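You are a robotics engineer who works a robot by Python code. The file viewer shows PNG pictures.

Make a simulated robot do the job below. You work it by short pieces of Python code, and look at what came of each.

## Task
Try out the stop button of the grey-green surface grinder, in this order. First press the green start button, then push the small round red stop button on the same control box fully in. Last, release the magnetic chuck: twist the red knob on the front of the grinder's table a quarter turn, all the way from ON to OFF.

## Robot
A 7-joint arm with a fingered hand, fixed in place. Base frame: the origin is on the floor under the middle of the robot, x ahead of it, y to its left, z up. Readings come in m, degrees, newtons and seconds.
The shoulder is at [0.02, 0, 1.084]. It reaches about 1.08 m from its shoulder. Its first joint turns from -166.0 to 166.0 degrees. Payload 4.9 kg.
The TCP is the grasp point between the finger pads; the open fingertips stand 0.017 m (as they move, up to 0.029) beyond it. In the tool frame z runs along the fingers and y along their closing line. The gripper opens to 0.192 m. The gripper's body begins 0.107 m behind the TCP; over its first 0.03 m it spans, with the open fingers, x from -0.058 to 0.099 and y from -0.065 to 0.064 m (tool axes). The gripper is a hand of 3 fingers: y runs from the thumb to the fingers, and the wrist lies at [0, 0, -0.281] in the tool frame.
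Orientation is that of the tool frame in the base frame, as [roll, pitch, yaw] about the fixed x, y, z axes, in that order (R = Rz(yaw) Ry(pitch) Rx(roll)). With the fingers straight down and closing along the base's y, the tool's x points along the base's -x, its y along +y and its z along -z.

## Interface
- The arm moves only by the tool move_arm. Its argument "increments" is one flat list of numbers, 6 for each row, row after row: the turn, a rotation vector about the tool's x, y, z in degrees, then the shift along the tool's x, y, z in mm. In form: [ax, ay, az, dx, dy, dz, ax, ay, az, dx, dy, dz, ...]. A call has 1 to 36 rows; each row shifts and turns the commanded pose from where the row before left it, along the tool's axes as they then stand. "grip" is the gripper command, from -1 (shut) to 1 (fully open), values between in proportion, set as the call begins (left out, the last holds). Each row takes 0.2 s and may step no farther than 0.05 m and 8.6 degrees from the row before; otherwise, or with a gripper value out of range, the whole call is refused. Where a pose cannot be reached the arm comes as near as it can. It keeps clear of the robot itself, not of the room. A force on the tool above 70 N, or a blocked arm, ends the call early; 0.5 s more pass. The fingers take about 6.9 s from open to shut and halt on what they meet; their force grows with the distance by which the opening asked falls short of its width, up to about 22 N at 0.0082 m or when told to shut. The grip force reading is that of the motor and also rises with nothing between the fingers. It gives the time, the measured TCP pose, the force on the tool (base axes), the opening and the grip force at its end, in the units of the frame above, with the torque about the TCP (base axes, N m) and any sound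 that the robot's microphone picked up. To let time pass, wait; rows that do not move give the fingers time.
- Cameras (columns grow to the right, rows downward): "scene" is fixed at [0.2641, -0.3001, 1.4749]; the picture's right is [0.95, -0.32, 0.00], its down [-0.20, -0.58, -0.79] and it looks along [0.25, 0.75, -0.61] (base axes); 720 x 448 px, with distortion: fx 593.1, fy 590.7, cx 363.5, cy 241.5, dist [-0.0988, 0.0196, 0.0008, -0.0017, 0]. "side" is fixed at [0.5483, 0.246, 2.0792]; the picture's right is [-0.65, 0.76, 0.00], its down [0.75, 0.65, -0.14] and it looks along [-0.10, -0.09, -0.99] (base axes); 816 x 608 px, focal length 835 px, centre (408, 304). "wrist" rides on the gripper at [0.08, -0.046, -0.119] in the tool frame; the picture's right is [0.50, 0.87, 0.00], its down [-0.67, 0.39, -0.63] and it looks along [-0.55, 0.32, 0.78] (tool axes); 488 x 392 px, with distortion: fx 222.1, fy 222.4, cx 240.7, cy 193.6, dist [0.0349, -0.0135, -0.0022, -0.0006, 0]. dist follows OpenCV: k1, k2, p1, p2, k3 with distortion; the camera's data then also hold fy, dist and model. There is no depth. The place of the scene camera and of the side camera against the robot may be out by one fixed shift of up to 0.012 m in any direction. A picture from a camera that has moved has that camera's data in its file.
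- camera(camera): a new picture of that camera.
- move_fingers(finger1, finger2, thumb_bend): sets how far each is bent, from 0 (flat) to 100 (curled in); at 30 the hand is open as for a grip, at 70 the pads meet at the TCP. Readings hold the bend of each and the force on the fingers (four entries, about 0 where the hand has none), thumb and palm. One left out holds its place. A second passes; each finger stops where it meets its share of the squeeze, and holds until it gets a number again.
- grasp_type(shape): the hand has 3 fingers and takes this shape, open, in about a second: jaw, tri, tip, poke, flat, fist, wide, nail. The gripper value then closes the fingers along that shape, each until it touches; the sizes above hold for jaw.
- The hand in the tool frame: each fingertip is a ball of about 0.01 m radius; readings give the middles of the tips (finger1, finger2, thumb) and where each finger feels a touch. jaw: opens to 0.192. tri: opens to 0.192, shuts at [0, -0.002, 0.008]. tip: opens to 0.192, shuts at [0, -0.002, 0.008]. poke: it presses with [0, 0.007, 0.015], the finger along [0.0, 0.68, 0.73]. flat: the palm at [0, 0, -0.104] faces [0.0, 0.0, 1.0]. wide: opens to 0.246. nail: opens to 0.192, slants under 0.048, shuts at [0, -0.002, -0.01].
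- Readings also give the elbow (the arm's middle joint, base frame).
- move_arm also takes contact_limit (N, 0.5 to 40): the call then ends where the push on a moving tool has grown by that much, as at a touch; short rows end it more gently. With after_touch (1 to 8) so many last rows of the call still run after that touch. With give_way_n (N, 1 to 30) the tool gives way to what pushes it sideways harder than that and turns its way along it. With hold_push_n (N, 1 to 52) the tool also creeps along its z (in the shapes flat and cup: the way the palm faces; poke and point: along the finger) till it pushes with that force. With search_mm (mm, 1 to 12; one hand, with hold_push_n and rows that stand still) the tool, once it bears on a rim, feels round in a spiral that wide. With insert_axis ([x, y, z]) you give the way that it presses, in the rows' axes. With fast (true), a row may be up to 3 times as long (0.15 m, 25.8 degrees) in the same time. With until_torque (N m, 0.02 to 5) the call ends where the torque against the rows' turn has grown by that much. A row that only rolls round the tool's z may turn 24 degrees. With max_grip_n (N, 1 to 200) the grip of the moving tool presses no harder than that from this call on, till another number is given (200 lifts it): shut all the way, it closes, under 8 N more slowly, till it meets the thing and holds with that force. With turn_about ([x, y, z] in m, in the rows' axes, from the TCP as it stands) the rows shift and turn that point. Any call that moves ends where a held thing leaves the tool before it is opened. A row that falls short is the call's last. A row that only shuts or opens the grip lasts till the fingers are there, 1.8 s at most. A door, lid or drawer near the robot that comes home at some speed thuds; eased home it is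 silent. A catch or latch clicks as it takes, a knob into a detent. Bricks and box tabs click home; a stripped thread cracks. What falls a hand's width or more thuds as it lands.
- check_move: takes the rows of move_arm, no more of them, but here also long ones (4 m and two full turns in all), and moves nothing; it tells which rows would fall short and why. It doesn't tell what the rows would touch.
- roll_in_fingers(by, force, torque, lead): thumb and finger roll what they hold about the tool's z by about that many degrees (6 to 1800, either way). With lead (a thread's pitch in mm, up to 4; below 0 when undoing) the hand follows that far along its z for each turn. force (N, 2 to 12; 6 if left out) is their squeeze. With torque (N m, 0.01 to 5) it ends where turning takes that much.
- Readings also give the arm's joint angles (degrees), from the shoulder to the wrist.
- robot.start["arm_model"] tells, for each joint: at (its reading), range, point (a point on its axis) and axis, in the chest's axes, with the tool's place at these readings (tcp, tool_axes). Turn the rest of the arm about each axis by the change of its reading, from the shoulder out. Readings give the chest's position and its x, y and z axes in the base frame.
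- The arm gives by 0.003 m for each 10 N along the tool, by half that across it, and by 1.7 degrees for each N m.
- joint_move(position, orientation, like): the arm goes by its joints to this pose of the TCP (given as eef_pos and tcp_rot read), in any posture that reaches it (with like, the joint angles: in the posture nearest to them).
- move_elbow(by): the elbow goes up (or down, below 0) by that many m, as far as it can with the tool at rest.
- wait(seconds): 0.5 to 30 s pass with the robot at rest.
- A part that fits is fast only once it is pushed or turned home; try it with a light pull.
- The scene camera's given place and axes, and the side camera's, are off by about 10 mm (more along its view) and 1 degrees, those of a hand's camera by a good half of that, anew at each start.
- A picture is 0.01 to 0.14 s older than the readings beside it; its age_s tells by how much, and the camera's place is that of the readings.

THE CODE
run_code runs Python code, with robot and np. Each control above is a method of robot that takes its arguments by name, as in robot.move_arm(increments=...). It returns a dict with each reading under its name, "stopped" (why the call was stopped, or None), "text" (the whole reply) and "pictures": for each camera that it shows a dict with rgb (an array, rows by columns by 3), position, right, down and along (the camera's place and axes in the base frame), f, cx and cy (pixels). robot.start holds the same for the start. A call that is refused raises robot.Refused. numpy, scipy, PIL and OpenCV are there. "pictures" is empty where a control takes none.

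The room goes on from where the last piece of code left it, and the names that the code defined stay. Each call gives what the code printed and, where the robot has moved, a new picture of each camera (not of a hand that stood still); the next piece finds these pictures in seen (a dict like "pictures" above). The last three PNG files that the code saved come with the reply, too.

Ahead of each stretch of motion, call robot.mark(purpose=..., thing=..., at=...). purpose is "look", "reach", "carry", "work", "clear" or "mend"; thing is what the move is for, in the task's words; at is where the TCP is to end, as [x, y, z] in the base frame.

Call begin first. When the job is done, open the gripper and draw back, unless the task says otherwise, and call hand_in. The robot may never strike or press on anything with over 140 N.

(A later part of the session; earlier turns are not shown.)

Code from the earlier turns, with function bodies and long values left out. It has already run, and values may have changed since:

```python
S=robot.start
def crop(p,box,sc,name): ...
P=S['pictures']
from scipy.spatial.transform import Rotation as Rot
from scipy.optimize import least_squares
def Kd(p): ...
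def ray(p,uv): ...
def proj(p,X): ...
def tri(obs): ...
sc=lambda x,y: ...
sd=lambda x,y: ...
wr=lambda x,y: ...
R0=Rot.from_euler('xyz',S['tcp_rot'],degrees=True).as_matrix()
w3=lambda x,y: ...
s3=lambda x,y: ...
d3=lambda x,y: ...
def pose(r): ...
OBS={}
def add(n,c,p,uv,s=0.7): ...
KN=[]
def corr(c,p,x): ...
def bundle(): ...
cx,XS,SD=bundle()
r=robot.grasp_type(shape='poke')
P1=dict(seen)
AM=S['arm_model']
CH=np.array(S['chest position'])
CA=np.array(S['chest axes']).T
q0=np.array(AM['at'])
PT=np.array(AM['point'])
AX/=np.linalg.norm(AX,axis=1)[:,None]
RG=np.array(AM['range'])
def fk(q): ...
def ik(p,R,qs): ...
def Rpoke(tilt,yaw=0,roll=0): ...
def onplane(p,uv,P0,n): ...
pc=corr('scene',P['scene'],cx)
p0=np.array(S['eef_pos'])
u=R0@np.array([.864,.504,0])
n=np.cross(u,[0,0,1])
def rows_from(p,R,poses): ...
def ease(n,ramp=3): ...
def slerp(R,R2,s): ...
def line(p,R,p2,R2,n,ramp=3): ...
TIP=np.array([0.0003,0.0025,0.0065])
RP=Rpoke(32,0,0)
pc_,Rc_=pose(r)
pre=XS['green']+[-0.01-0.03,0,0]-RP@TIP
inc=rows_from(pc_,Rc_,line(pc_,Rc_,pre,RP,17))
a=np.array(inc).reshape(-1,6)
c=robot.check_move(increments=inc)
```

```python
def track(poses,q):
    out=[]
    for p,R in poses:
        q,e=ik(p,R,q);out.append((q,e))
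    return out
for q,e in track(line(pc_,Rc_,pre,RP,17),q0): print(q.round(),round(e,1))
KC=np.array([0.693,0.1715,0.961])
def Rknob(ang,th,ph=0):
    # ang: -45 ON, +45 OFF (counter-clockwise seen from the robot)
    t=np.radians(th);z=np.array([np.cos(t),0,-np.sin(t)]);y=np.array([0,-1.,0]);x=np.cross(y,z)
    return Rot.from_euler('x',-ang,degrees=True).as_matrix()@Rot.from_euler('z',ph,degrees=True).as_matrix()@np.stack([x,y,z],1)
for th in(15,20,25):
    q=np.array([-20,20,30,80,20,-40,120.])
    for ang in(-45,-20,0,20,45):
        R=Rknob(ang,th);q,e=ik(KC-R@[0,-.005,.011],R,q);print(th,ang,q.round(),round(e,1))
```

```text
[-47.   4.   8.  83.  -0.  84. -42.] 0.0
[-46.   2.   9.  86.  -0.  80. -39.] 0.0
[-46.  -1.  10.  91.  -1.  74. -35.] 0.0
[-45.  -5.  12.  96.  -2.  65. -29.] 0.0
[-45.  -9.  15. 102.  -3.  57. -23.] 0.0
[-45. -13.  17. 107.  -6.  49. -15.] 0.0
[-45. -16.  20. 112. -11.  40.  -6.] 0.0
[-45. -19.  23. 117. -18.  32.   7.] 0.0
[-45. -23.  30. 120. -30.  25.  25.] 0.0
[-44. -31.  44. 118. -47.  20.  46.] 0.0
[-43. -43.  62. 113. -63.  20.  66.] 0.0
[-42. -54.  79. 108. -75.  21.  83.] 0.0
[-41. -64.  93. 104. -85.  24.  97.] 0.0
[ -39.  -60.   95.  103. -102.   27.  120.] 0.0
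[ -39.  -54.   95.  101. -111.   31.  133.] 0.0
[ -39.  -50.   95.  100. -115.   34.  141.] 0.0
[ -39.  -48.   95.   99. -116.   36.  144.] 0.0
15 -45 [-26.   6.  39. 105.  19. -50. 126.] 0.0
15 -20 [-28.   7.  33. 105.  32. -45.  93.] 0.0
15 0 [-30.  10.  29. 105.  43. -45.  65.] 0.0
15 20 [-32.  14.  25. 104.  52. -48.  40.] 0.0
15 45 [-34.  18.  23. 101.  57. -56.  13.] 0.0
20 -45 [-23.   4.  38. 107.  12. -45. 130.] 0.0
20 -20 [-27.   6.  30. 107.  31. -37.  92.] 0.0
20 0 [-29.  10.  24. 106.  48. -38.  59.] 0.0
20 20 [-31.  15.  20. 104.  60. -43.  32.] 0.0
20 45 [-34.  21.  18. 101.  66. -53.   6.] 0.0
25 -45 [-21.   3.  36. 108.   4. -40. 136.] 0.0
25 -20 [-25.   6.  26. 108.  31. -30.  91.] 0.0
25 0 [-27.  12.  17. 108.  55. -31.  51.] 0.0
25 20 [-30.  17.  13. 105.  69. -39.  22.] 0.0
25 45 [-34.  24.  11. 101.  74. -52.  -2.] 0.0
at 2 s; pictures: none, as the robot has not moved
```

```python
RP=Rpoke(31,10,15)
print('finger dir',RP@[0,.68,.73])
pre=XS['green']+[-0.01-0.03,0,0]-RP@TIP
qg,e=ik(pre,RP,np.array([-46,2,33,116,50,-40,-15.]));print(qg,e,pre)
for s in np.linspace(0,1,11):
    p,R,js=fk(q0+(qg-q0)*s);print(round(s,1),p,js[5],p+R@[.1,-.055,-.119],p+R@[-.075,.045,-.055],p+R@[.075,.045,-.055])
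```

```text
finger dir [ 0.9799 -0.0059  0.187 ]
[-45.8538   1.5987  35.4149 117.488   51.0647 -40.1751  -8.0016] 0.00034437111301990485 [0.5086 0.2376 0.8546]
0.0 [0.4247 0.3322 1.1612] [0.4246 0.3323 1.4424] [0.3247 0.2773 1.2802] [0.4998 0.3772 1.2162] [0.3498 0.3773 1.2162]
0.1 [0.4322 0.3742 1.1101] [0.4275 0.3342 1.3884] [0.3261 0.3115 1.2195] [0.5098 0.4044 1.1713] [0.3603 0.4171 1.1706]
0.2 [0.4388 0.4092 1.0647] [0.4258 0.3321 1.3348] [0.3249 0.3442 1.1645] [0.5183 0.422  1.1293] [0.3712 0.4511 1.1306]
0.3 [0.4466 0.435  1.0245] [0.4197 0.3261 1.2823] [0.3236 0.3734 1.1154] [0.5262 0.4285 1.09  ] [0.3842 0.4766 1.0956]
0.4 [0.4569 0.4493 0.9886] [0.4092 0.3162 1.2317] [0.3244 0.3972 1.0718] [0.5334 0.4229 1.0528] [0.4005 0.4914 1.0643]
0.5 [0.4698 0.4502 0.9562] [0.3946 0.3029 1.1836] [0.3285 0.4134 1.0328] [0.5392 0.4046 1.0176] [0.4197 0.4934 1.0356]
0.6 [0.4842 0.4364 0.9267] [0.3762 0.2864 1.1386] [0.3362 0.4199 0.9976] [0.5421 0.3735 0.9847] [0.4404 0.481  1.009 ]
0.7 [0.498  0.4071 0.9004] [0.3542 0.267  1.0973] [0.3467 0.415  0.9655] [0.5402 0.3304 0.9552] [0.4601 0.4537 0.9845]
0.8 [0.5085 0.3629 0.8783] [0.3291 0.2452 1.0601] [0.3583 0.3977 0.9368] [0.5317 0.2768 0.9305] [0.4758 0.4121 0.9631]
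0.9 [0.5128 0.3054 0.8623] [0.3013 0.2213 1.0274] [0.3685 0.3679 0.912 ] [0.5149 0.2152 0.9126] [0.4844 0.3581 0.9465]
1.0 [0.5086 0.2376 0.8546] [0.2712 0.1958 0.9994] [0.3751 0.3266 0.8925] [0.4889 0.1488 0.9036] [0.4835 0.2949 0.9368]
at 2 s; pictures: none, as the robot has not moved
```

```python
RP=Rpoke(30,15,27)
print('finger dir',RP@[0,.68,.73])
pre=XS['green']+[-0.01-0.03,0,0]-RP@TIP
az=lambda p:np.degrees(np.arctan2(p[1],p[0]-.0212))
sm=lambda s:(lambda t:t*t*(3-2*t))(np.clip(s,0,1))
roll0=Rot.from_matrix(Rpoke(90,az(pc_),0).T@Rc_).as_rotvec(degrees=True);print(roll0)
poses=[]
for s in ease(20):
    p=pc_+(pre-pc_)*s
    ts=1-(1-s)**1.5
    poses.append((p,Rpoke(90-60*ts,az(p)+(15-az(p))*sm((s-.65)/.35),roll0[2]+(27-roll0[2])*s)))
for (q,e),(p,R) in zip(track(poses,q0),poses): print(q.round(),round(e,1),p,p+R@[-.075,.045,-.055])
inc=rows_from(pc_,Rc_,poses)
a=np.array(inc).reshape(-1,6);print(pre,np.linalg.norm(a[:,:3],axis=1).max(),np.linalg.norm(a[:,3:],axis=1).max())
ext=rows_from(pre,RP,[(pre+[.04,0,0],RP),(pre+[.01,0,0],RP),(pre+[.01,-.055,0],RP),(pre+[.04,-.055,0],RP)])
print(robot.check_move(increments=inc+ext)['text'])
```

```text
finger dir [ 0.9832 -0.0562  0.1597]
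[ -0.       0.     -50.4135]
[-47.   4.   8.  83.  -0.  84. -42.] 0.0 [0.425  0.3315 1.1563] [0.5001 0.3739 1.2133]
[-47.   2.   9.  86.  -1.  80. -39.] 0.0 [0.4275 0.3287 1.1473] [0.5024 0.3658 1.208 ]
[-46.  -2.  10.  91.  -1.  73. -35.] 0.0 [0.4313 0.3245 1.1338] [0.5054 0.3534 1.1997]
[-46.  -7.  12.  97.  -2.  65. -30.] 0.0 [0.4363 0.3189 1.1158] [0.5085 0.3366 1.1875]
[-46. -11.  14. 103.  -3.  57. -24.] 0.0 [0.4413 0.3133 1.0978] [0.5105 0.3196 1.1742]
[-45. -14.  16. 108.  -5.  49. -18.] 0.0 [0.4462 0.3077 1.0797] [0.5117 0.3025 1.1595]
[-45. -17.  18. 113.  -7.  40. -11.] 0.0 [0.4512 0.3021 1.0617] [0.5122 0.2856 1.1435]
[-44. -20.  21. 117. -10.  32.  -4.] 0.0 [0.4562 0.2964 1.0437] [0.5121 0.269  1.1262]
[-44. -23.  24. 121. -15.  24.   6.] 0.0 [0.4612 0.2908 1.0257] [0.5116 0.2529 1.1076]
[-43. -27.  30. 123. -23.  16.  19.] 0.0 [0.4662 0.2852 1.0077] [0.5108 0.2374 1.0877]
[-41. -37.  46. 120. -36.  11.  35.] 0.0 [0.4712 0.2796 0.9897] [0.5098 0.2226 1.0667]
[-39. -52.  66. 114. -45.   8.  48.] 0.0 [0.4762 0.274  0.9717] [0.5088 0.2086 1.0447]
[-38. -68.  85. 109. -51.   8.  58.] 0.0 [0.4811 0.2684 0.9537] [0.5076 0.1953 1.0218]
[-32. -78.  95. 111. -84.   4.  94.] 0.0 [0.4861 0.2628 0.9357] [0.5041 0.1825 0.9981]
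[ -22.  -73.   95.  105. -162.    1.  172.] 8.7 [0.4911 0.2572 0.9176] [0.499  0.1709 0.9739]
[ -24.  -69.   95.  107. -154.   10.  172.] 6.9 [0.4961 0.2516 0.8996] [0.4936 0.161  0.9492]
[ -27.  -63.   95.  106. -146.   18.  172.] 12.2 [0.5011 0.246  0.8816] [0.4895 0.1526 0.9244]
[ -29.  -60.   95.  105. -140.   22.  172.] 20.8 [0.5048 0.2418 0.8681] [0.4879 0.147  0.9057]
[ -30.  -58.   95.  104. -137.   23.  172.] 28.0 [0.5073 0.2389 0.8591] [0.4878 0.1435 0.8934]
[ -30.  -57.   95.  104. -135.   23.  172.] 31.8 [0.5086 0.2375 0.8546] [0.4881 0.1417 0.8873]
[0.5086 0.2375 0.8546] 7.806072572786967 19.512929536104348
would fall short: row 15, 16, 17, 18, 19, 20, 21, 22, 23, 24 (row 15: joint 3 at its end (1 is at the shoulder); short by 0.017 m and 7.0 degrees; another posture of the arm reaches the last pose)
fingertips at the last pose, as now bent (base frame): [[0.525, 0.19, 0.891], [0.526, 0.149, 0.873], [0.556, 0.183, 0.853]]
at 2 s; pictures: scene, wrist, side
```

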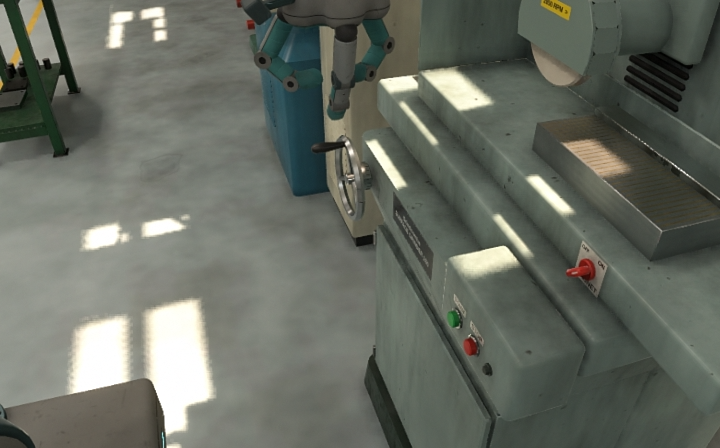

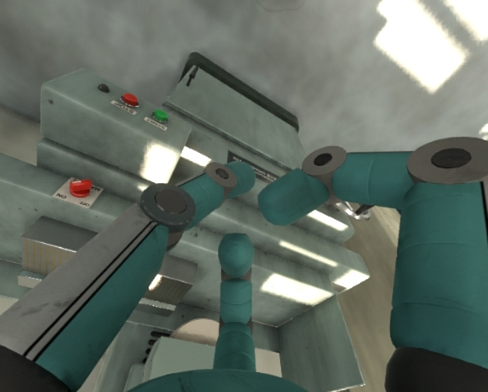

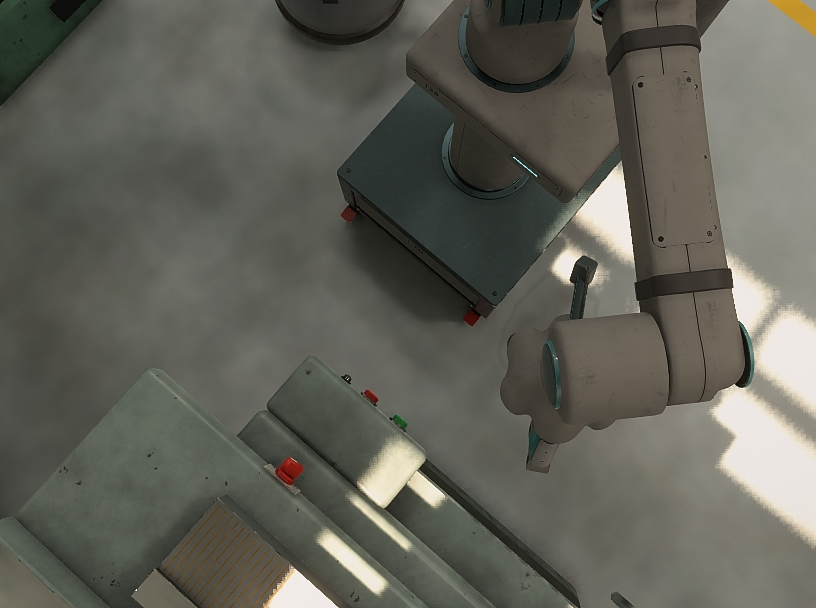

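```python
qg,e=ik(pre,RP,np.array([-46,0,35,118,45,-40,0.]));print(qg,e,pre)
def path_q(qa,qb,pa,pb,ss,f5):
    out=[];qs=[]
    for s in ss:
        q=qa+(qb-qa)*s
        j5=qa[4]+(qb[4]-qa[4])*f5(s);q[6]+=(q[4]-j5)*.8;q[4]=j5
        tgt=pa+(pb-pa)*s;qn=q.copy()
        def f(x):
            q[:4]=x;return np.concatenate([(fk(q)[0]-tgt)*1000,(x-qn[:4])*.01])
        q[:4]=least_squares(f,qn[:4]).x
        out.append((tgt,fk(q)[1]));qs.append(q.copy())
    return out,qs
def orth(R):
    U,_,Vt=np.linalg.svd(R);return U@Vt
poses,qs=path_q(q0,qg,pc_,pre,ease(22,4),lambda s:max(0,(s-.3)/.7)**1.6)
poses=[(p,orth(R)) for p,R in poses];poses[-1]=(pre,RP)
for (q,e),qq,(p,R) in zip(track(poses,q0),qs,poses): print(q.round(),qq.round(),round(e,1),R[:,2].round(2),(p+R@[-.075,.045,-.055]).round(3))
inc=rows_from(pc_,Rc_,poses)
a=np.array(inc).reshape(-1,6);print(pre,np.linalg.norm(a[:,:3],axis=1).round(1),np.linalg.norm(a[:,3:],axis=1).max())
print(robot.check_move(increments=inc+ext)['text'])
```

```text
[-44.425   -0.6996  38.4013 118.9233  40.7155 -40.6815   9.607 ] 0.0007178517584786716 [0.5086 0.2375 0.8546]
[-47.   5.   7.  83.  -0.  85. -42.] [-47.   5.   7.  83.  -0.  85. -42.] 0.0 [ 0.01  0.01 -1.  ] [0.5   0.375 1.214]
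[-47.   3.   8.  85.  -0.  82. -40.] [-47.   3.   8.  85.  -0.  82. -40.] 0.0 [ 0.03  0.03 -1.  ] [0.502 0.369 1.209]
[-46.   1.   9.  88.  -0.  78. -37.] [-46.   1.   9.  88.  -0.  78. -37.] 0.0 [ 0.06  0.06 -1.  ] [0.506 0.359 1.202]
[-46.  -2.  10.  92.  -0.  72. -34.] [-46.  -2.  10.  92.  -0.  72. -34.] 0.0 [ 0.1   0.1  -0.99] [0.509 0.346 1.192]
[-45.  -6.  12.  97.  -0.  65. -29.] [-45.  -6.  11.  97.  -0.  65. -29.] 0.0 [ 0.15  0.15 -0.98] [0.513 0.33  1.18 ]
[-44.  -9.  14. 101.  -0.  58. -24.] [-44.  -9.  13. 102.  -0.  58. -24.] 0.0 [ 0.2   0.19 -0.96] [0.516 0.313 1.166]
[-43. -12.  16. 105.  -0.  51. -19.] [-43. -11.  14. 106.  -0.  51. -19.] 0.0 [ 0.25  0.24 -0.94] [0.518 0.296 1.151]
[-42. -15.  17. 109.   0.  44. -15.] [-42. -14.  15. 110.   0.  44. -15.] 0.0 [ 0.3   0.28 -0.91] [0.519 0.279 1.134]
[-41. -17.  19. 113.   1.  37. -11.] [-41. -15.  17. 114.   1.  37. -11.] 0.0 [ 0.34  0.32 -0.89] [0.52  0.262 1.116]
[-40. -18.  21. 116.   3.  30.  -8.] [-40. -17.  18. 118.   3.  30.  -8.] 0.0 [ 0.38  0.36 -0.85] [0.52  0.245 1.097]
[-39. -19.  22. 119.   5.  23.  -5.] [-39. -18.  20. 120.   5.  23.  -5.] 0.0 [ 0.42  0.39 -0.82] [0.52  0.229 1.076]
[-38. -20.  24. 121.   8.  16.  -2.] [-38. -18.  21. 123.   8.  16.  -2.] 0.0 [ 0.47  0.41 -0.78] [0.519 0.214 1.055]
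[-38. -20.  26. 123.  10.   9.   1.] [-38. -18.  23. 125.  11.   9.   0.] 0.0 [ 0.51  0.43 -0.75] [0.516 0.2   1.033]
[-37. -18.  26. 126.  13.   1.   4.] [-37. -17.  25. 126.  14.   2.   2.] 0.0 [ 0.56  0.43 -0.71] [0.514 0.188 1.01 ]
[-38. -16.  27. 127.  18.  -6.   4.] [-38. -16.  27. 127.  18.  -5.   4.] 0.0 [ 0.6   0.43 -0.67] [0.51  0.177 0.988]
[-38. -14.  29. 127.  22. -13.   6.] [-38. -14.  29. 127.  22. -13.   6.] 0.0 [ 0.65  0.41 -0.64] [0.506 0.167 0.967]
[-39. -12.  31. 126.  26. -20.   7.] [-39. -12.  31. 126.  26. -20.   7.] 0.0 [ 0.7   0.38 -0.61] [0.502 0.159 0.946]
[-41.  -9.  34. 125.  31. -27.   8.] [-41.  -9.  34. 124.  31. -27.   8.] 0.0 [ 0.75  0.34 -0.57] [0.498 0.152 0.926]
[-42.  -6.  35. 123.  35. -32.   9.] [-42.  -6.  36. 123.  35. -32.   9.] 0.0 [ 0.78  0.3  -0.55] [0.494 0.147 0.91 ]
[-43.  -3.  37. 121.  38. -37.   9.] [-43.  -3.  37. 121.  38. -36.   9.] 0.0 [ 0.81  0.26 -0.52] [0.491 0.144 0.899]
[-44.  -1.  38. 120.  40. -39.  10.] [-44.  -2.  38. 120.  40. -39.   9.] 0.0 [ 0.83  0.24 -0.51] [0.489 0.142 0.891]
[-44.  -1.  38. 119.  41. -41.  10.] [-44.  -1.  38. 119.  41. -41.  10.] 0.0 [ 0.84  0.22 -0.5 ] [0.488 0.142 0.887]
[0.5086 0.2375 0.8546] [1.3 2.7 4.1 5.5 6.8 6.8 6.7 6.7 6.9 7.  7.  6.9 6.7 6.5 6.3 6.  5.7 5.5
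 4.3 3.2 2.2 1.1] 18.4288778952097
every row is in reach
fingertips at the last pose, as now bent (base frame): [[0.525, 0.19, 0.891], [0.526, 0.149, 0.873], [0.556, 0.183, 0.854]]
at 2 s; pictures: scene, wrist, side
```

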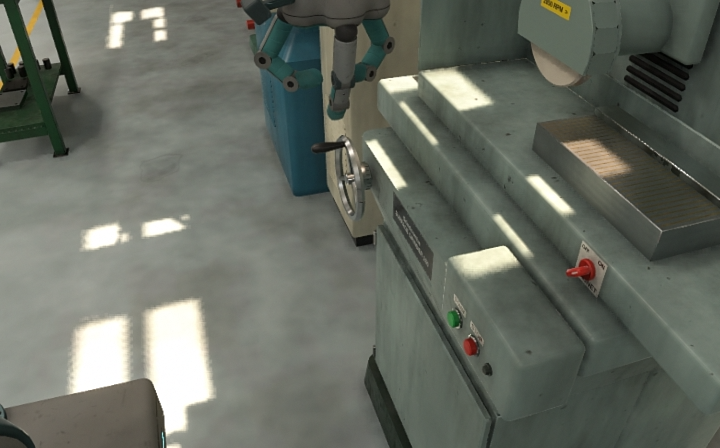

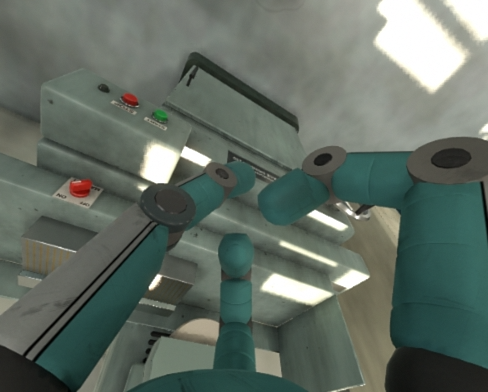

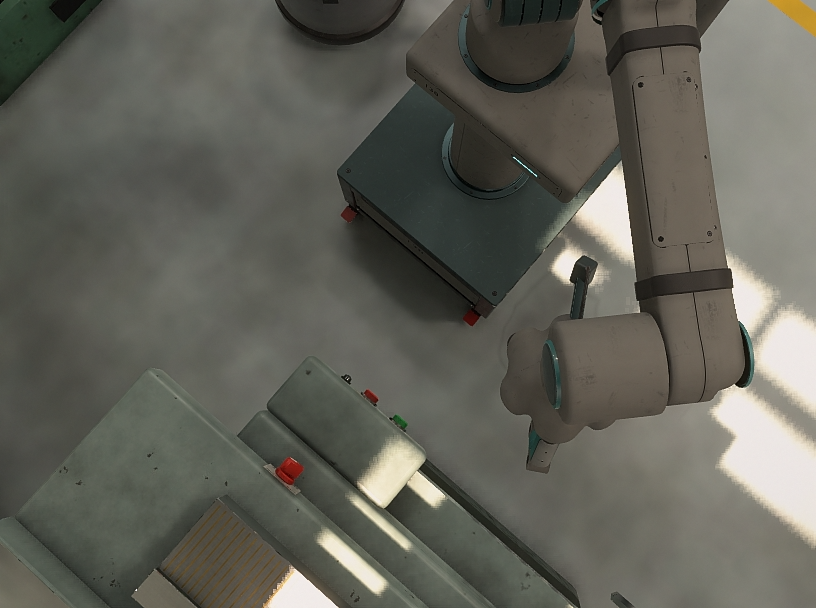

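```python
robot.mark(purpose="reach",thing="green start button",at=[float(v) for v in pre])
r=robot.move_arm(increments=inc)
print(r['text'])
CP,CR=pre.copy(),RP.copy()
```

```text
time: 6.3
eef_pos: [0.5078, 0.2367, 0.8547]
tcp_rot: [122.9, -23.2, 90.8]
wrist_force: [-0.9, 0.3, -0.3]
wrist_torque: [0.03, -0.03, 0.0]
grip_width: 0.0
grasp_force: 0.0
shape: poke
bend: [77.0, 76.0, 91.0]
finger forces: [0.1, 0.0, 0.0, 0.0, 0.0, 0.0]
fingertips: [[0.0252, 0.0147, -0.039], [-0.025, 0.0136, -0.0391], [0.0005, -0.0001, 0.0084]]
joint angles: [-44.2, 1.7, 34.9, 121.1, 39.3, -41.5, 11.0]
elbow: [0.1246, 0.1, 1.3865]
joints allow a turn about the tool's z of: [190.0, -180.0]
chest position: [0.0012, 0.0, 1.0838]
chest axes: [[1.0, -0.0004, 0.0], [0.0004, 1.0, -0.0001], [0.0, 0.0001, 1.0]]
at 6 s; pictures: scene, wrist, side
```

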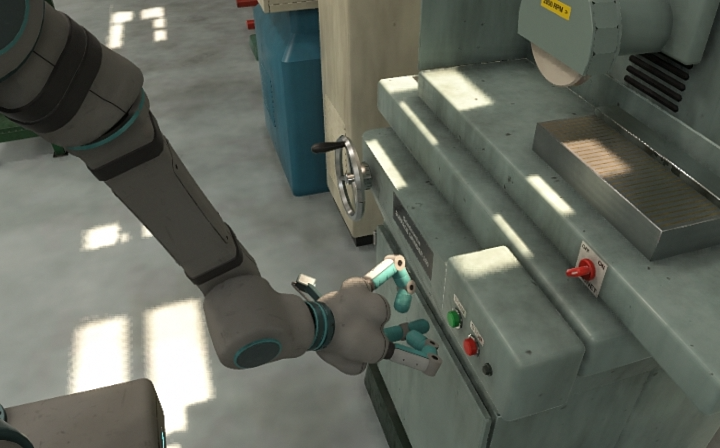

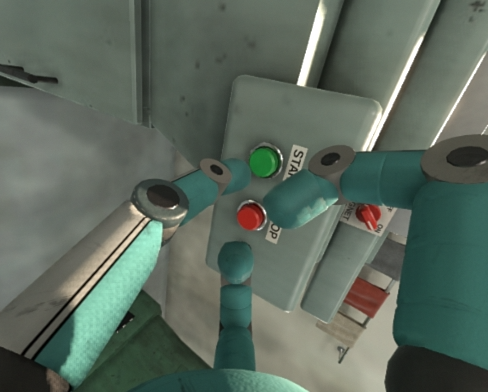

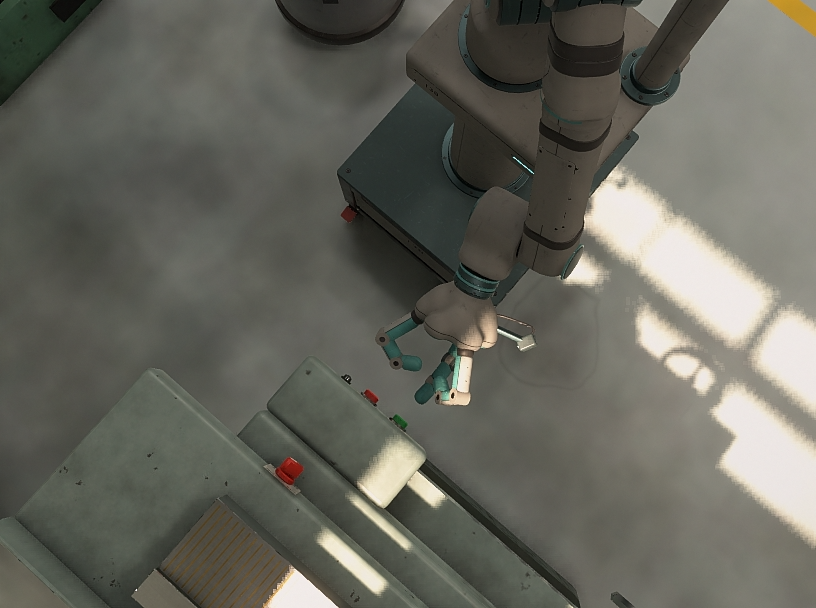

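```python
P2=dict(seen);r2=r
crop(P2['scene'],(370,250,510,390),7,'a.png')
crop(P2['side'],(330,320,480,440),7,'b.png')
crop(P2['wrist'],(200,130,400,290),6,'c.png')
p2,R2=pose(r2);T2=[p2+R2@np.array(t) for t in r2['fingertips']]
for X in T2+[XS['green'],XS['red'],XS['knobmark'],XS['plateON']]:
    print(X,(proj(corr('scene',P2['scene'],cx),X)+.5-(370,250))*7,(proj(corr('side',P2['side'],cx),X)+.5-(330,320))*7,(proj(corr('wrist',P2['wrist'],cx),X)+.5-(200,130))*6)
```

```text
[0.4829 0.2463 0.8954] [228.6146 390.5642] [764.3321 445.5647] [532.8   469.179]
[0.4829 0.2005 0.8749] [308.5761 628.6585] [590.7952 303.6753] [205.152  791.1391]
[0.5148 0.2391 0.8506] [382.0643 538.0089] [631.5959 548.7282] [220.2269 270.4514]
[0.5554 0.2385 0.8534] [568.8755 485.2751] [501.874  696.4623] [381.0871 210.6704]
[0.5555 0.1831 0.8534] [684.5265 679.2642] [299.2668 521.4104] [299.545  548.1453]
[0.6856 0.166  0.9666] [1430.8407  159.746 ] [-255.0498  976.4697] [1030.819   577.8908]
[0.7149 0.1443 0.9879] [1662.5608  112.4097] [-466.8178 1026.9417] [1088.2223  639.4541]
at 6 s; pictures: a.png, b.png, c.png
```

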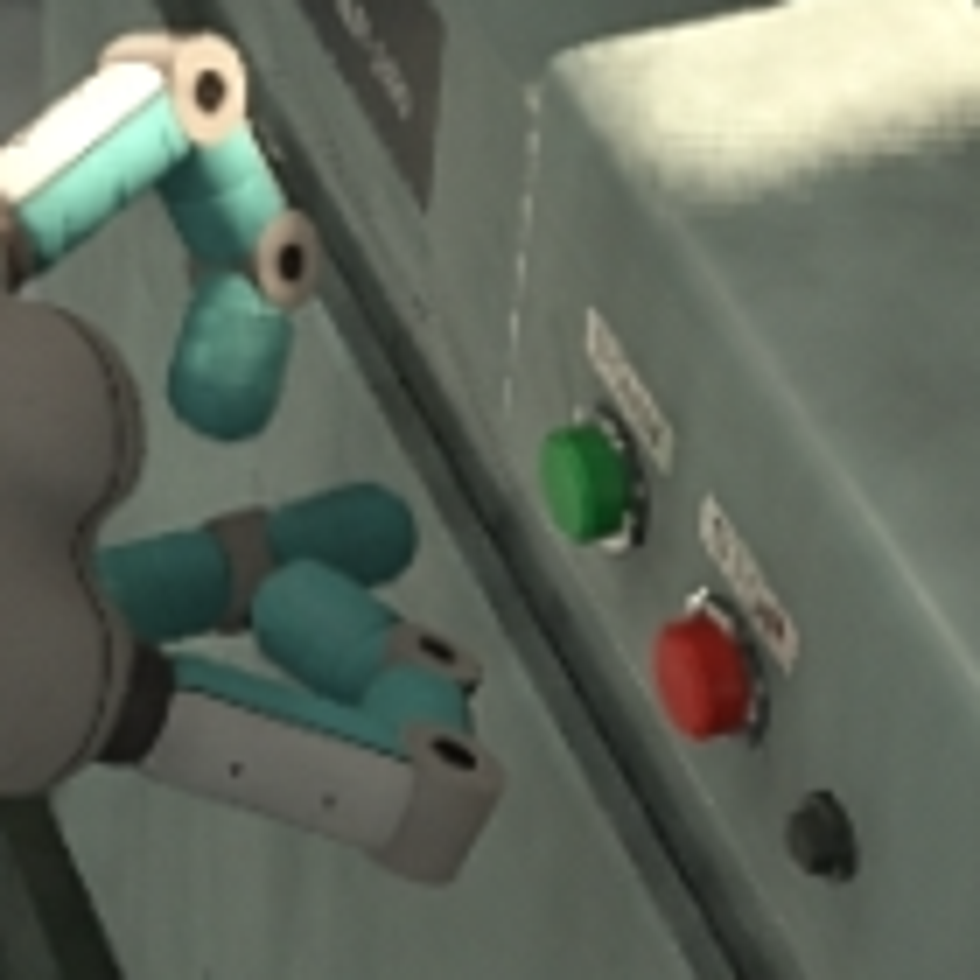

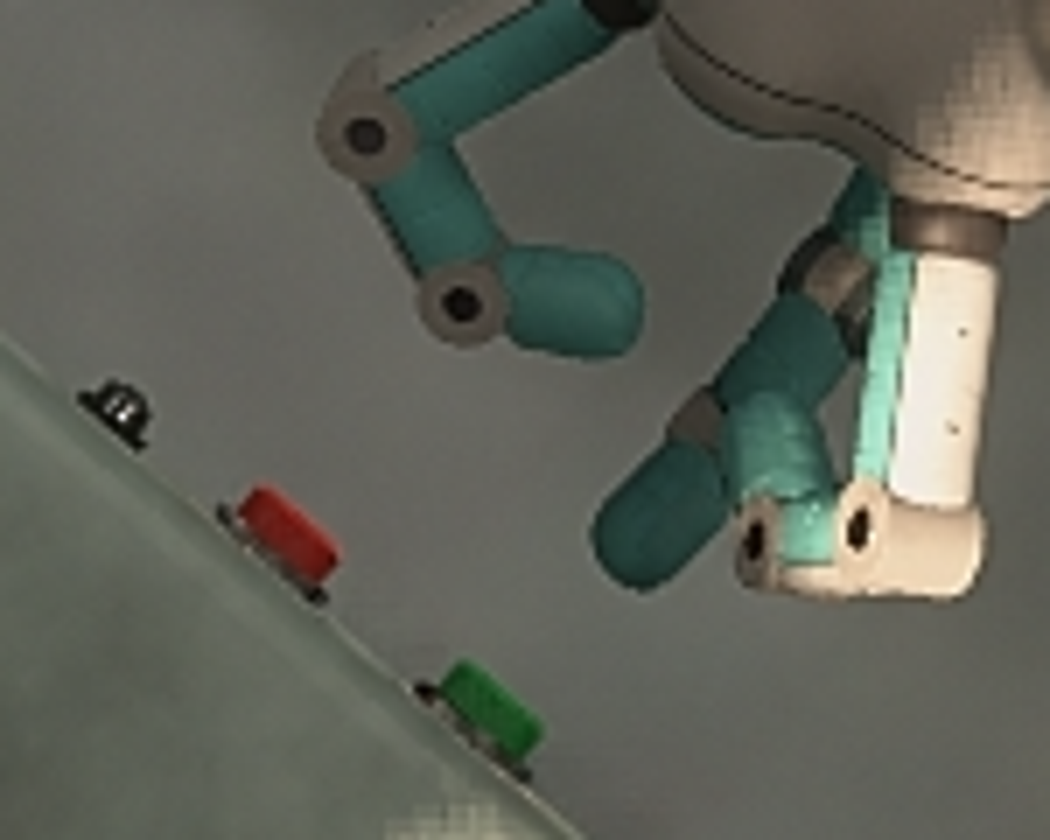

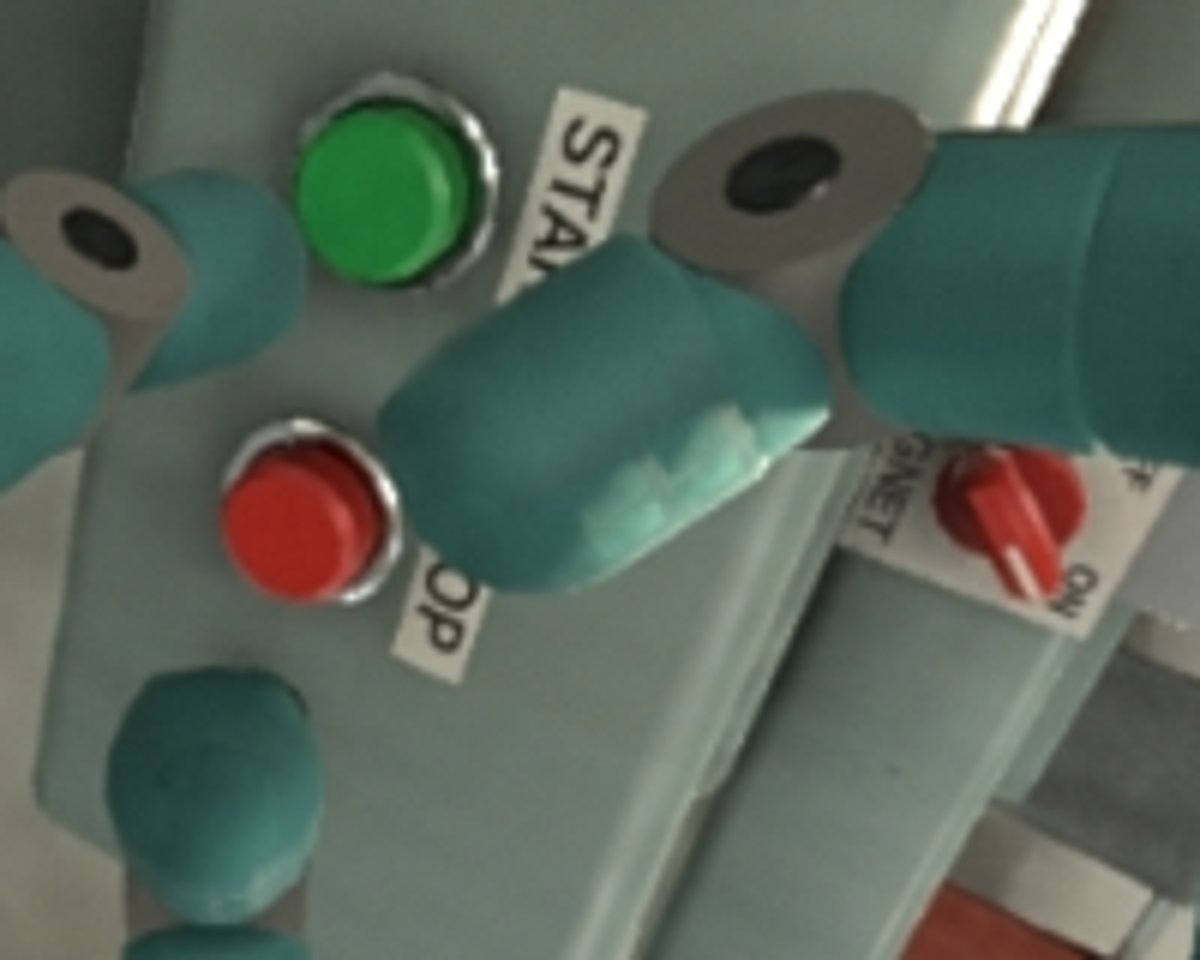

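```python
w6=lambda x,y:(200+x/6-.5,130+y/6-.5)
s7=lambda x,y:(370+x/7-.5,250+y/7-.5)
d7=lambda x,y:(330+x/7-.5,320+y/7-.5)
for n,uv in {'green':(369,201),'red':(284,531),'knobmark':(1021,570),'plateON':(1085,638),'plateBR':(839,545)}.items(): add(n,'wrist',P2['wrist'],w6(*uv),0.6)
add('boxspot','wrist',P2['wrist'],w6(700,808),1.5)
for X,uv in zip(T2,[(225,386),(308,614),(366,534)]): KN.append((X,'scene',P2['scene'],np.array(s7(*uv)),1.0))
for X,uv in zip(T2[1:],[(595,304),(642,538)]): KN.append((X,'side',P2['side'],np.array(d7(*uv)),1.0))
KN.append((T2[2],'wrist',P2['wrist'],np.array(w6(213,264)),1.5))
KN.append((T2[1],'wrist',P2['wrist'],np.array(w6(214,785)),2))
cx,XS,SD=bundle()
print(cx.reshape(3,6)*[1000,1000,1000,57.3,57.3,57.3])
for n in list(XS)[:8]: print(n,XS[n],SD[n]*1000)
```

```text
cost 67.19358142536593 186 max 19.097602384324244
[[-3.2491  3.1265  9.411  -0.8984 -1.196  -0.393 ]
 [ 5.1883 -2.8515  1.5179 -0.2088 -0.3012  0.2683]
 [ 3.6502  3.1967  6.8765 -0.222   0.0068 -0.2616]]
green [0.5574 0.2381 0.8508] [0.8999 0.6183 0.7981]
red [0.5575 0.1826 0.8502] [0.8561 0.7366 0.8135]
lamp [0.5606 0.1387 0.8528] [1.4195 1.2396 2.4082]
plateON [0.7168 0.143  0.9877] [1.1094 1.1884 1.0203]
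plateOFF [0.7169 0.1979 0.9872] [1.1186 1.1649 1.1266]
plateBR [0.7164 0.1427 0.9334] [1.1332 1.1473 1.0262]
knobmark [0.6879 0.165  0.9654] [1.0272 1.0485 0.9888]
boxspot [0.5922 0.0993 0.9198] [1.3519 1.3303 2.1212]
at 6 s; pictures: none, as the robot has not moved
```

```python
OBS['boxspot'].pop()
cx,XS,SD=bundle()
for n in list(XS)[:8]: print(n,XS[n])
TIP=np.array(r['fingertips'][2])
CP,CR=pose(r)
touch=XS['green']+[-.010,0,0]-RP@TIP
ds=[-.028,-.023,-.018,-.013,-.008,-.004,-.001,.001,.003,.005,.0065,.008,.0095,.011]
poses=[(touch+[d,0,0],RP) for d in ds]
print(robot.check_move(increments=rows_from(CP,CR,poses))['text'])
robot.mark(purpose="work",thing="green start button",at=[float(v) for v in touch+[.005,0,0]])
r=robot.move_arm(increments=rows_from(CP,CR,poses),contact_limit=12)
print(r['text'])
p,R=pose(r);print('tip',p+R@np.array(r['fingertips'][2]))
Q=r['pictures']
crop(Q['scene'],(370,250,510,390),7,'a.png')
crop(Q['side'],(330,340,480,460),7,'b.png')
crop(Q['wrist'],(140,120,340,320),5,'c.png')
```

```text
cost 14.686419120566319 184 max 1.5086423348856335
green [0.5573 0.2381 0.8509]
red [0.5574 0.1827 0.8502]
lamp [0.5605 0.1387 0.8526]
plateON [0.7169 0.143  0.9873]
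plateOFF [0.7169 0.198  0.9869]
plateBR [0.7164 0.1427 0.9331]
knobmark [0.688  0.1651 0.965 ]
boxspot [0.5912 0.0983 0.9198]
every row is in reach
fingertips at the last pose, as now bent (base frame): [[0.527, 0.246, 0.895], [0.527, 0.2, 0.875], [0.559, 0.238, 0.851]]
time: 9.8
eef_pos: [0.545, 0.2359, 0.8539]
tcp_rot: [123.2, -23.0, 90.4]
wrist_force: [-1.8, 1.8, -0.2]
wrist_torque: [0.0, -0.01, 0.02]
grip_width: 0.0
grasp_force: 0.0
shape: poke
bend: [77.0, 76.0, 91.0]
finger forces: [0.0, 0.0, 0.0, 0.1, 2.6, 0.1]
fingertips: [[0.0252, 0.0147, -0.039], [-0.025, 0.0136, -0.0391], [0.0005, -0.0001, 0.0084]]
touch: [-, -, [-0.004, 0.0005, 0.0195]]
joint angles: [-40.1, 4.7, 34.3, 116.5, 36.2, -38.5, 10.5]
elbow: [0.1431, 0.1043, 1.3801]
joints allow a turn about the tool's z of: [190.0, -180.0]
chest position: [0.0012, 0.0, 1.0838]
chest axes: [[1.0, -0.0004, 0.0], [0.0004, 1.0, -0.0001], [0.0, 0.0001, 1.0]]
heard: click
stopped in row 14: the force on the tool changed by as much as was asked; the commanded pose now lies on the row's line, as far along as the tool got
tip [0.552  0.2382 0.8498]
Traceback (most recent call last):
  File "code15", line 16, in <module>
    crop(Q['scene'],(370,250,510,390),7,'a.png')
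         ~^^^^^^^^^
KeyError: 'scene'
at 10 s; pictures: scene, wrist, side
```

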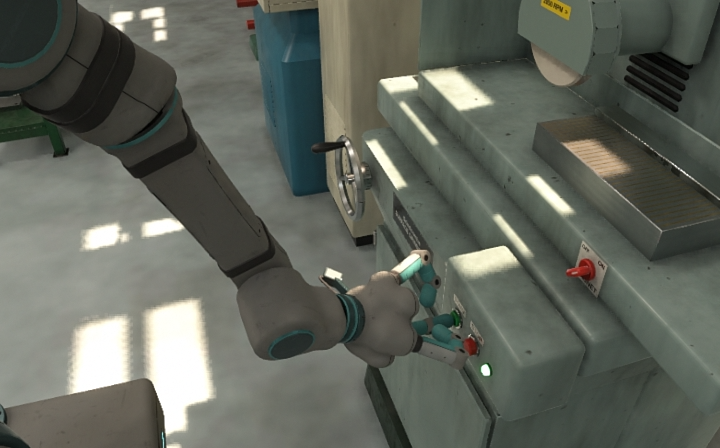

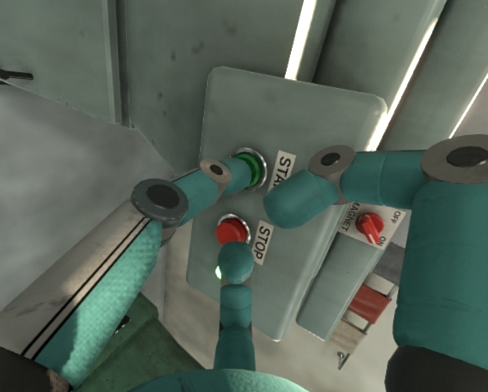

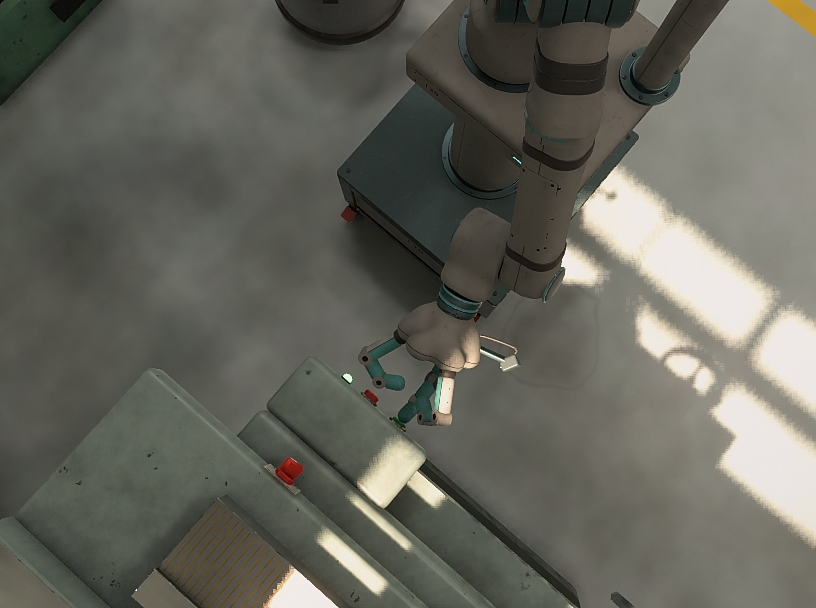

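```python
P3=dict(seen);r3=r
crop(P3['side'],(330,340,480,460),7,'b.png')
crop(P3['wrist'],(320,180,420,270),10,'c.png')
CP,CR=pose(r)
tr=XS['red']+[-.0115,0,.0005]-RP@TIP
end=tr+[-.012,0,0]
def bez(ps,s):
    ps=[np.array(p,float) for p in ps]
    while len(ps)>1: ps=[a+(b-a)*s for a,b in zip(ps,ps[1:])]
    return ps[0]
poses=[(bez([CP,CP+[-.036,0,0],end+[-.016,0,0],end],s),CR) for s in ease(9,1)]
print(np.array([p for p,_ in poses]))
robot.mark(purpose="reach",thing="red stop button",at=[float(v) for v in end])
r=robot.move_arm(increments=rows_from(CP,CR,poses))
print(r['text'])
p,R=pose(r);print('tip',p+R@np.array(r['fingertips'][2]),'aim',end)
```

```text
[[0.5387 0.2353 0.8539]
 [0.5286 0.2308 0.854 ]
 [0.5216 0.223  0.8541]
 [0.5175 0.2133 0.8543]
 [0.516  0.2029 0.8544]
 [0.5168 0.1932 0.8546]
 [0.5196 0.1854 0.8547]
 [0.5241 0.1809 0.8548]
 [0.5269 0.1803 0.8548]]
time: 12.7
eef_pos: [0.5287, 0.1815, 0.8538]
tcp_rot: [123.2, -23.0, 90.4]
wrist_force: [0.1, -0.5, 0.0]
wrist_torque: [-0.01, 0.0, -0.02]
grip_width: 0.0
grasp_force: 0.0
shape: poke
bend: [77.0, 76.0, 91.0]
finger forces: [0.1, 0.1, 0.0, 0.0, 0.1, 0.0]
fingertips: [[0.0252, 0.0147, -0.039], [-0.025, 0.0136, -0.0391], [0.0002, -0.001, 0.0082]]
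joint angles: [-35.1, -1.3, 37.3, 123.3, 27.1, -40.8, 16.3]
elbow: [0.1296, 0.0763, 1.3881]
joints allow a turn about the tool's z of: [160.0, -190.0]
chest position: [0.0012, 0.0, 1.0838]
chest axes: [[1.0, -0.0004, 0.0], [0.0004, 1.0, -0.0001], [0.0, 0.0001, 1.0]]
tip [0.535  0.1838 0.849 ] aim [0.5269 0.1803 0.8548]
at 13 s; pictures: scene, wrist, side, b.png, c.png
```

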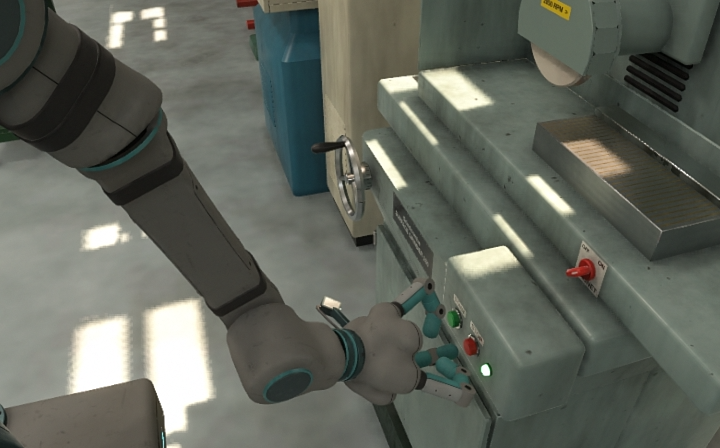

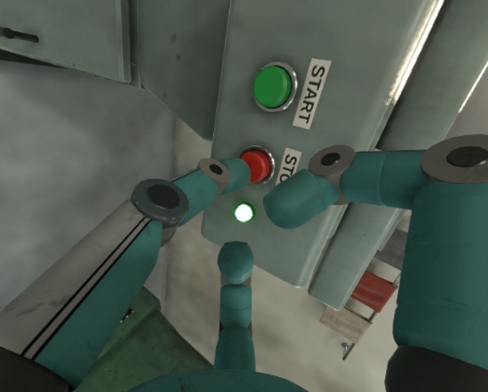

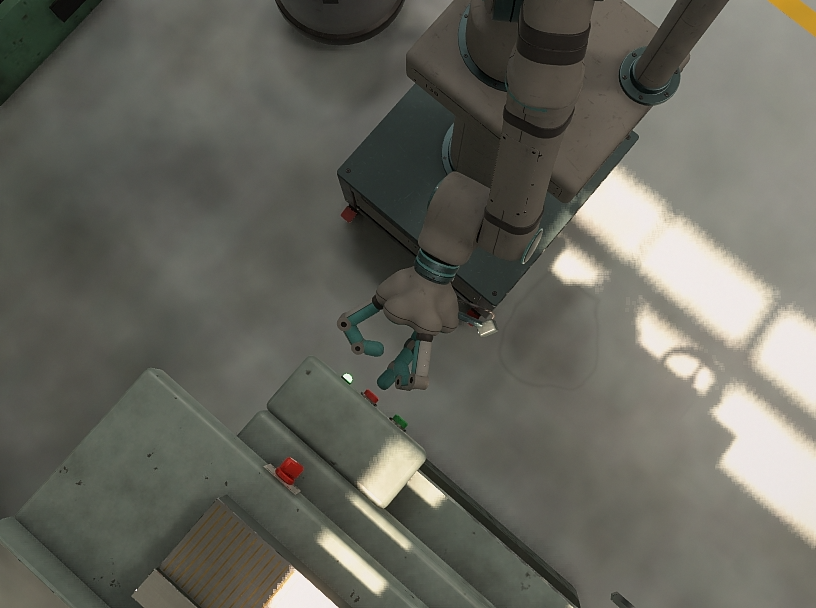

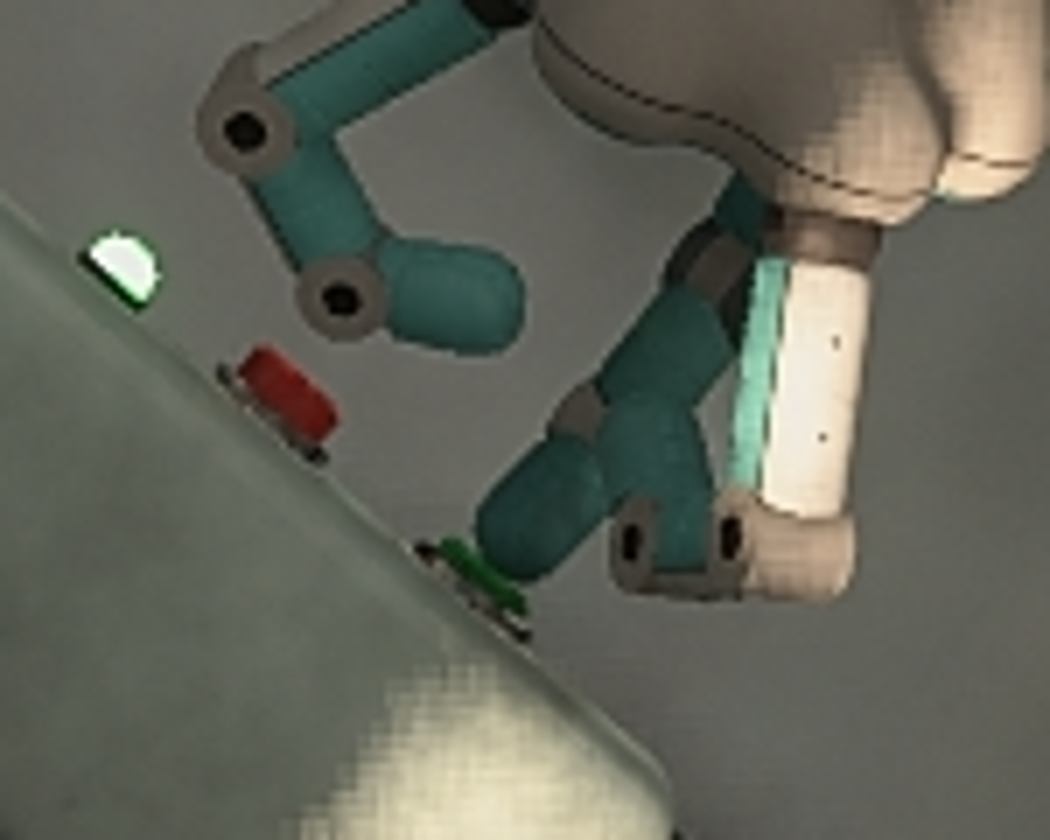

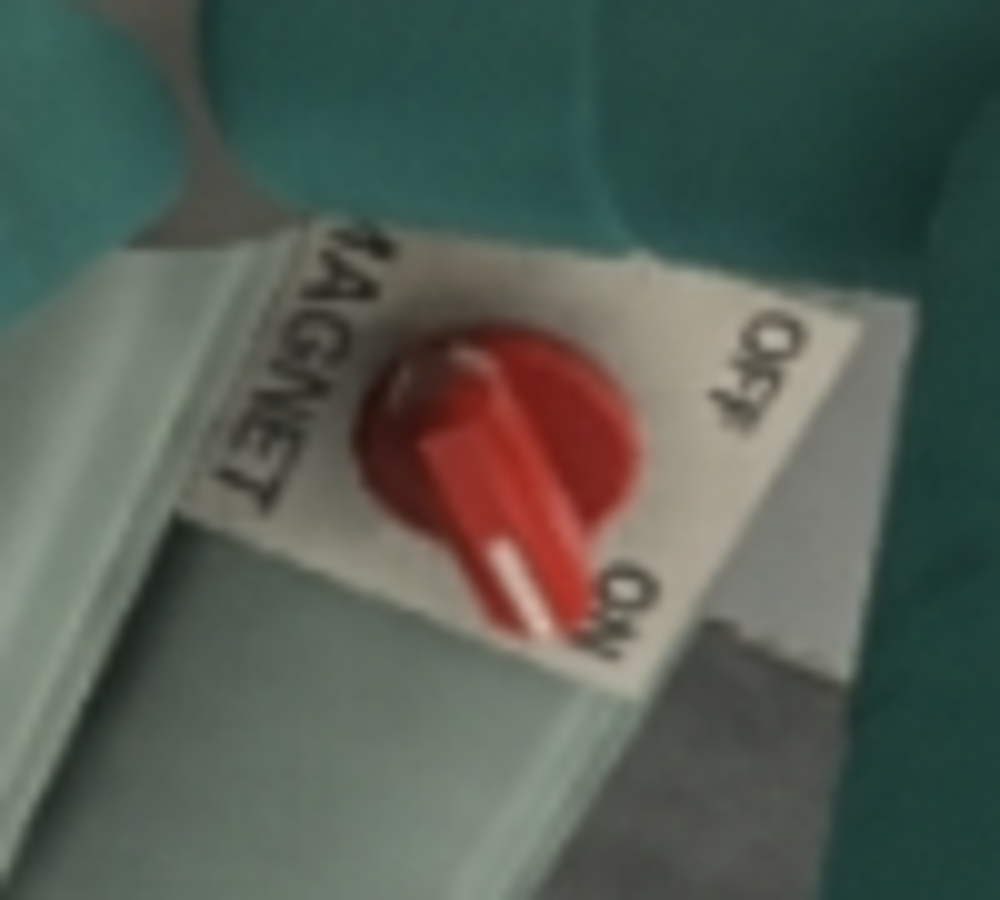

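```python
P4=dict(seen);r4=r
CP,CR=pose(r)
ds=[.005,.010,.013,.015,.017,.0185,.020,.0215,.023,.0245,.026,.0275]
poses=[(CP+[d,-.001*min(1,d/.01),.0015*min(1,d/.01)],CR) for d in ds]
robot.mark(purpose="work",thing="red stop button",at=[float(v) for v in CP+[.018,-.001,.0015]])
r=robot.move_arm(increments=rows_from(CP,CR,poses),contact_limit=16)
print(r['text'])
p,R=pose(r);print('tip',p+R@np.array(r['fingertips'][2]))
```

```text
time: 16.0
eef_pos: [0.5461, 0.1792, 0.8553]
tcp_rot: [123.7, -23.0, 90.5]
wrist_force: [-2.4, 0.1, -0.2]
wrist_torque: [0.0, 0.0, -0.03]
grip_width: 0.0
grasp_force: 0.1
shape: poke
bend: [77.0, 76.0, 90.0]
finger forces: [0.0, 0.0, 0.1, 0.0, 2.8, 0.1]
fingertips: [[0.0252, 0.0147, -0.039], [-0.025, 0.0136, -0.0391], [0.0005, -0.0001, 0.0066]]
touch: [-, -, [-0.0026, 0.0007, 0.0185]]
joint angles: [-33.1, 0.0, 36.8, 121.1, 25.3, -38.6, 16.2]
elbow: [0.1378, 0.0748, 1.3861]
joints allow a turn about the tool's z of: [160.0, -190.0]
chest position: [0.0012, 0.0, 1.0838]
chest axes: [[1.0, -0.0004, 0.0], [0.0004, 1.0, 0.0], [0.0, 0.0, 1.0]]
heard: click
stopped in row 11: the force on the tool changed by as much as was asked; the commanded pose now lies on the row's line, as far along as the tool got
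tip [0.5515 0.1812 0.852 ]
at 16 s; pictures: scene, wrist, side
```

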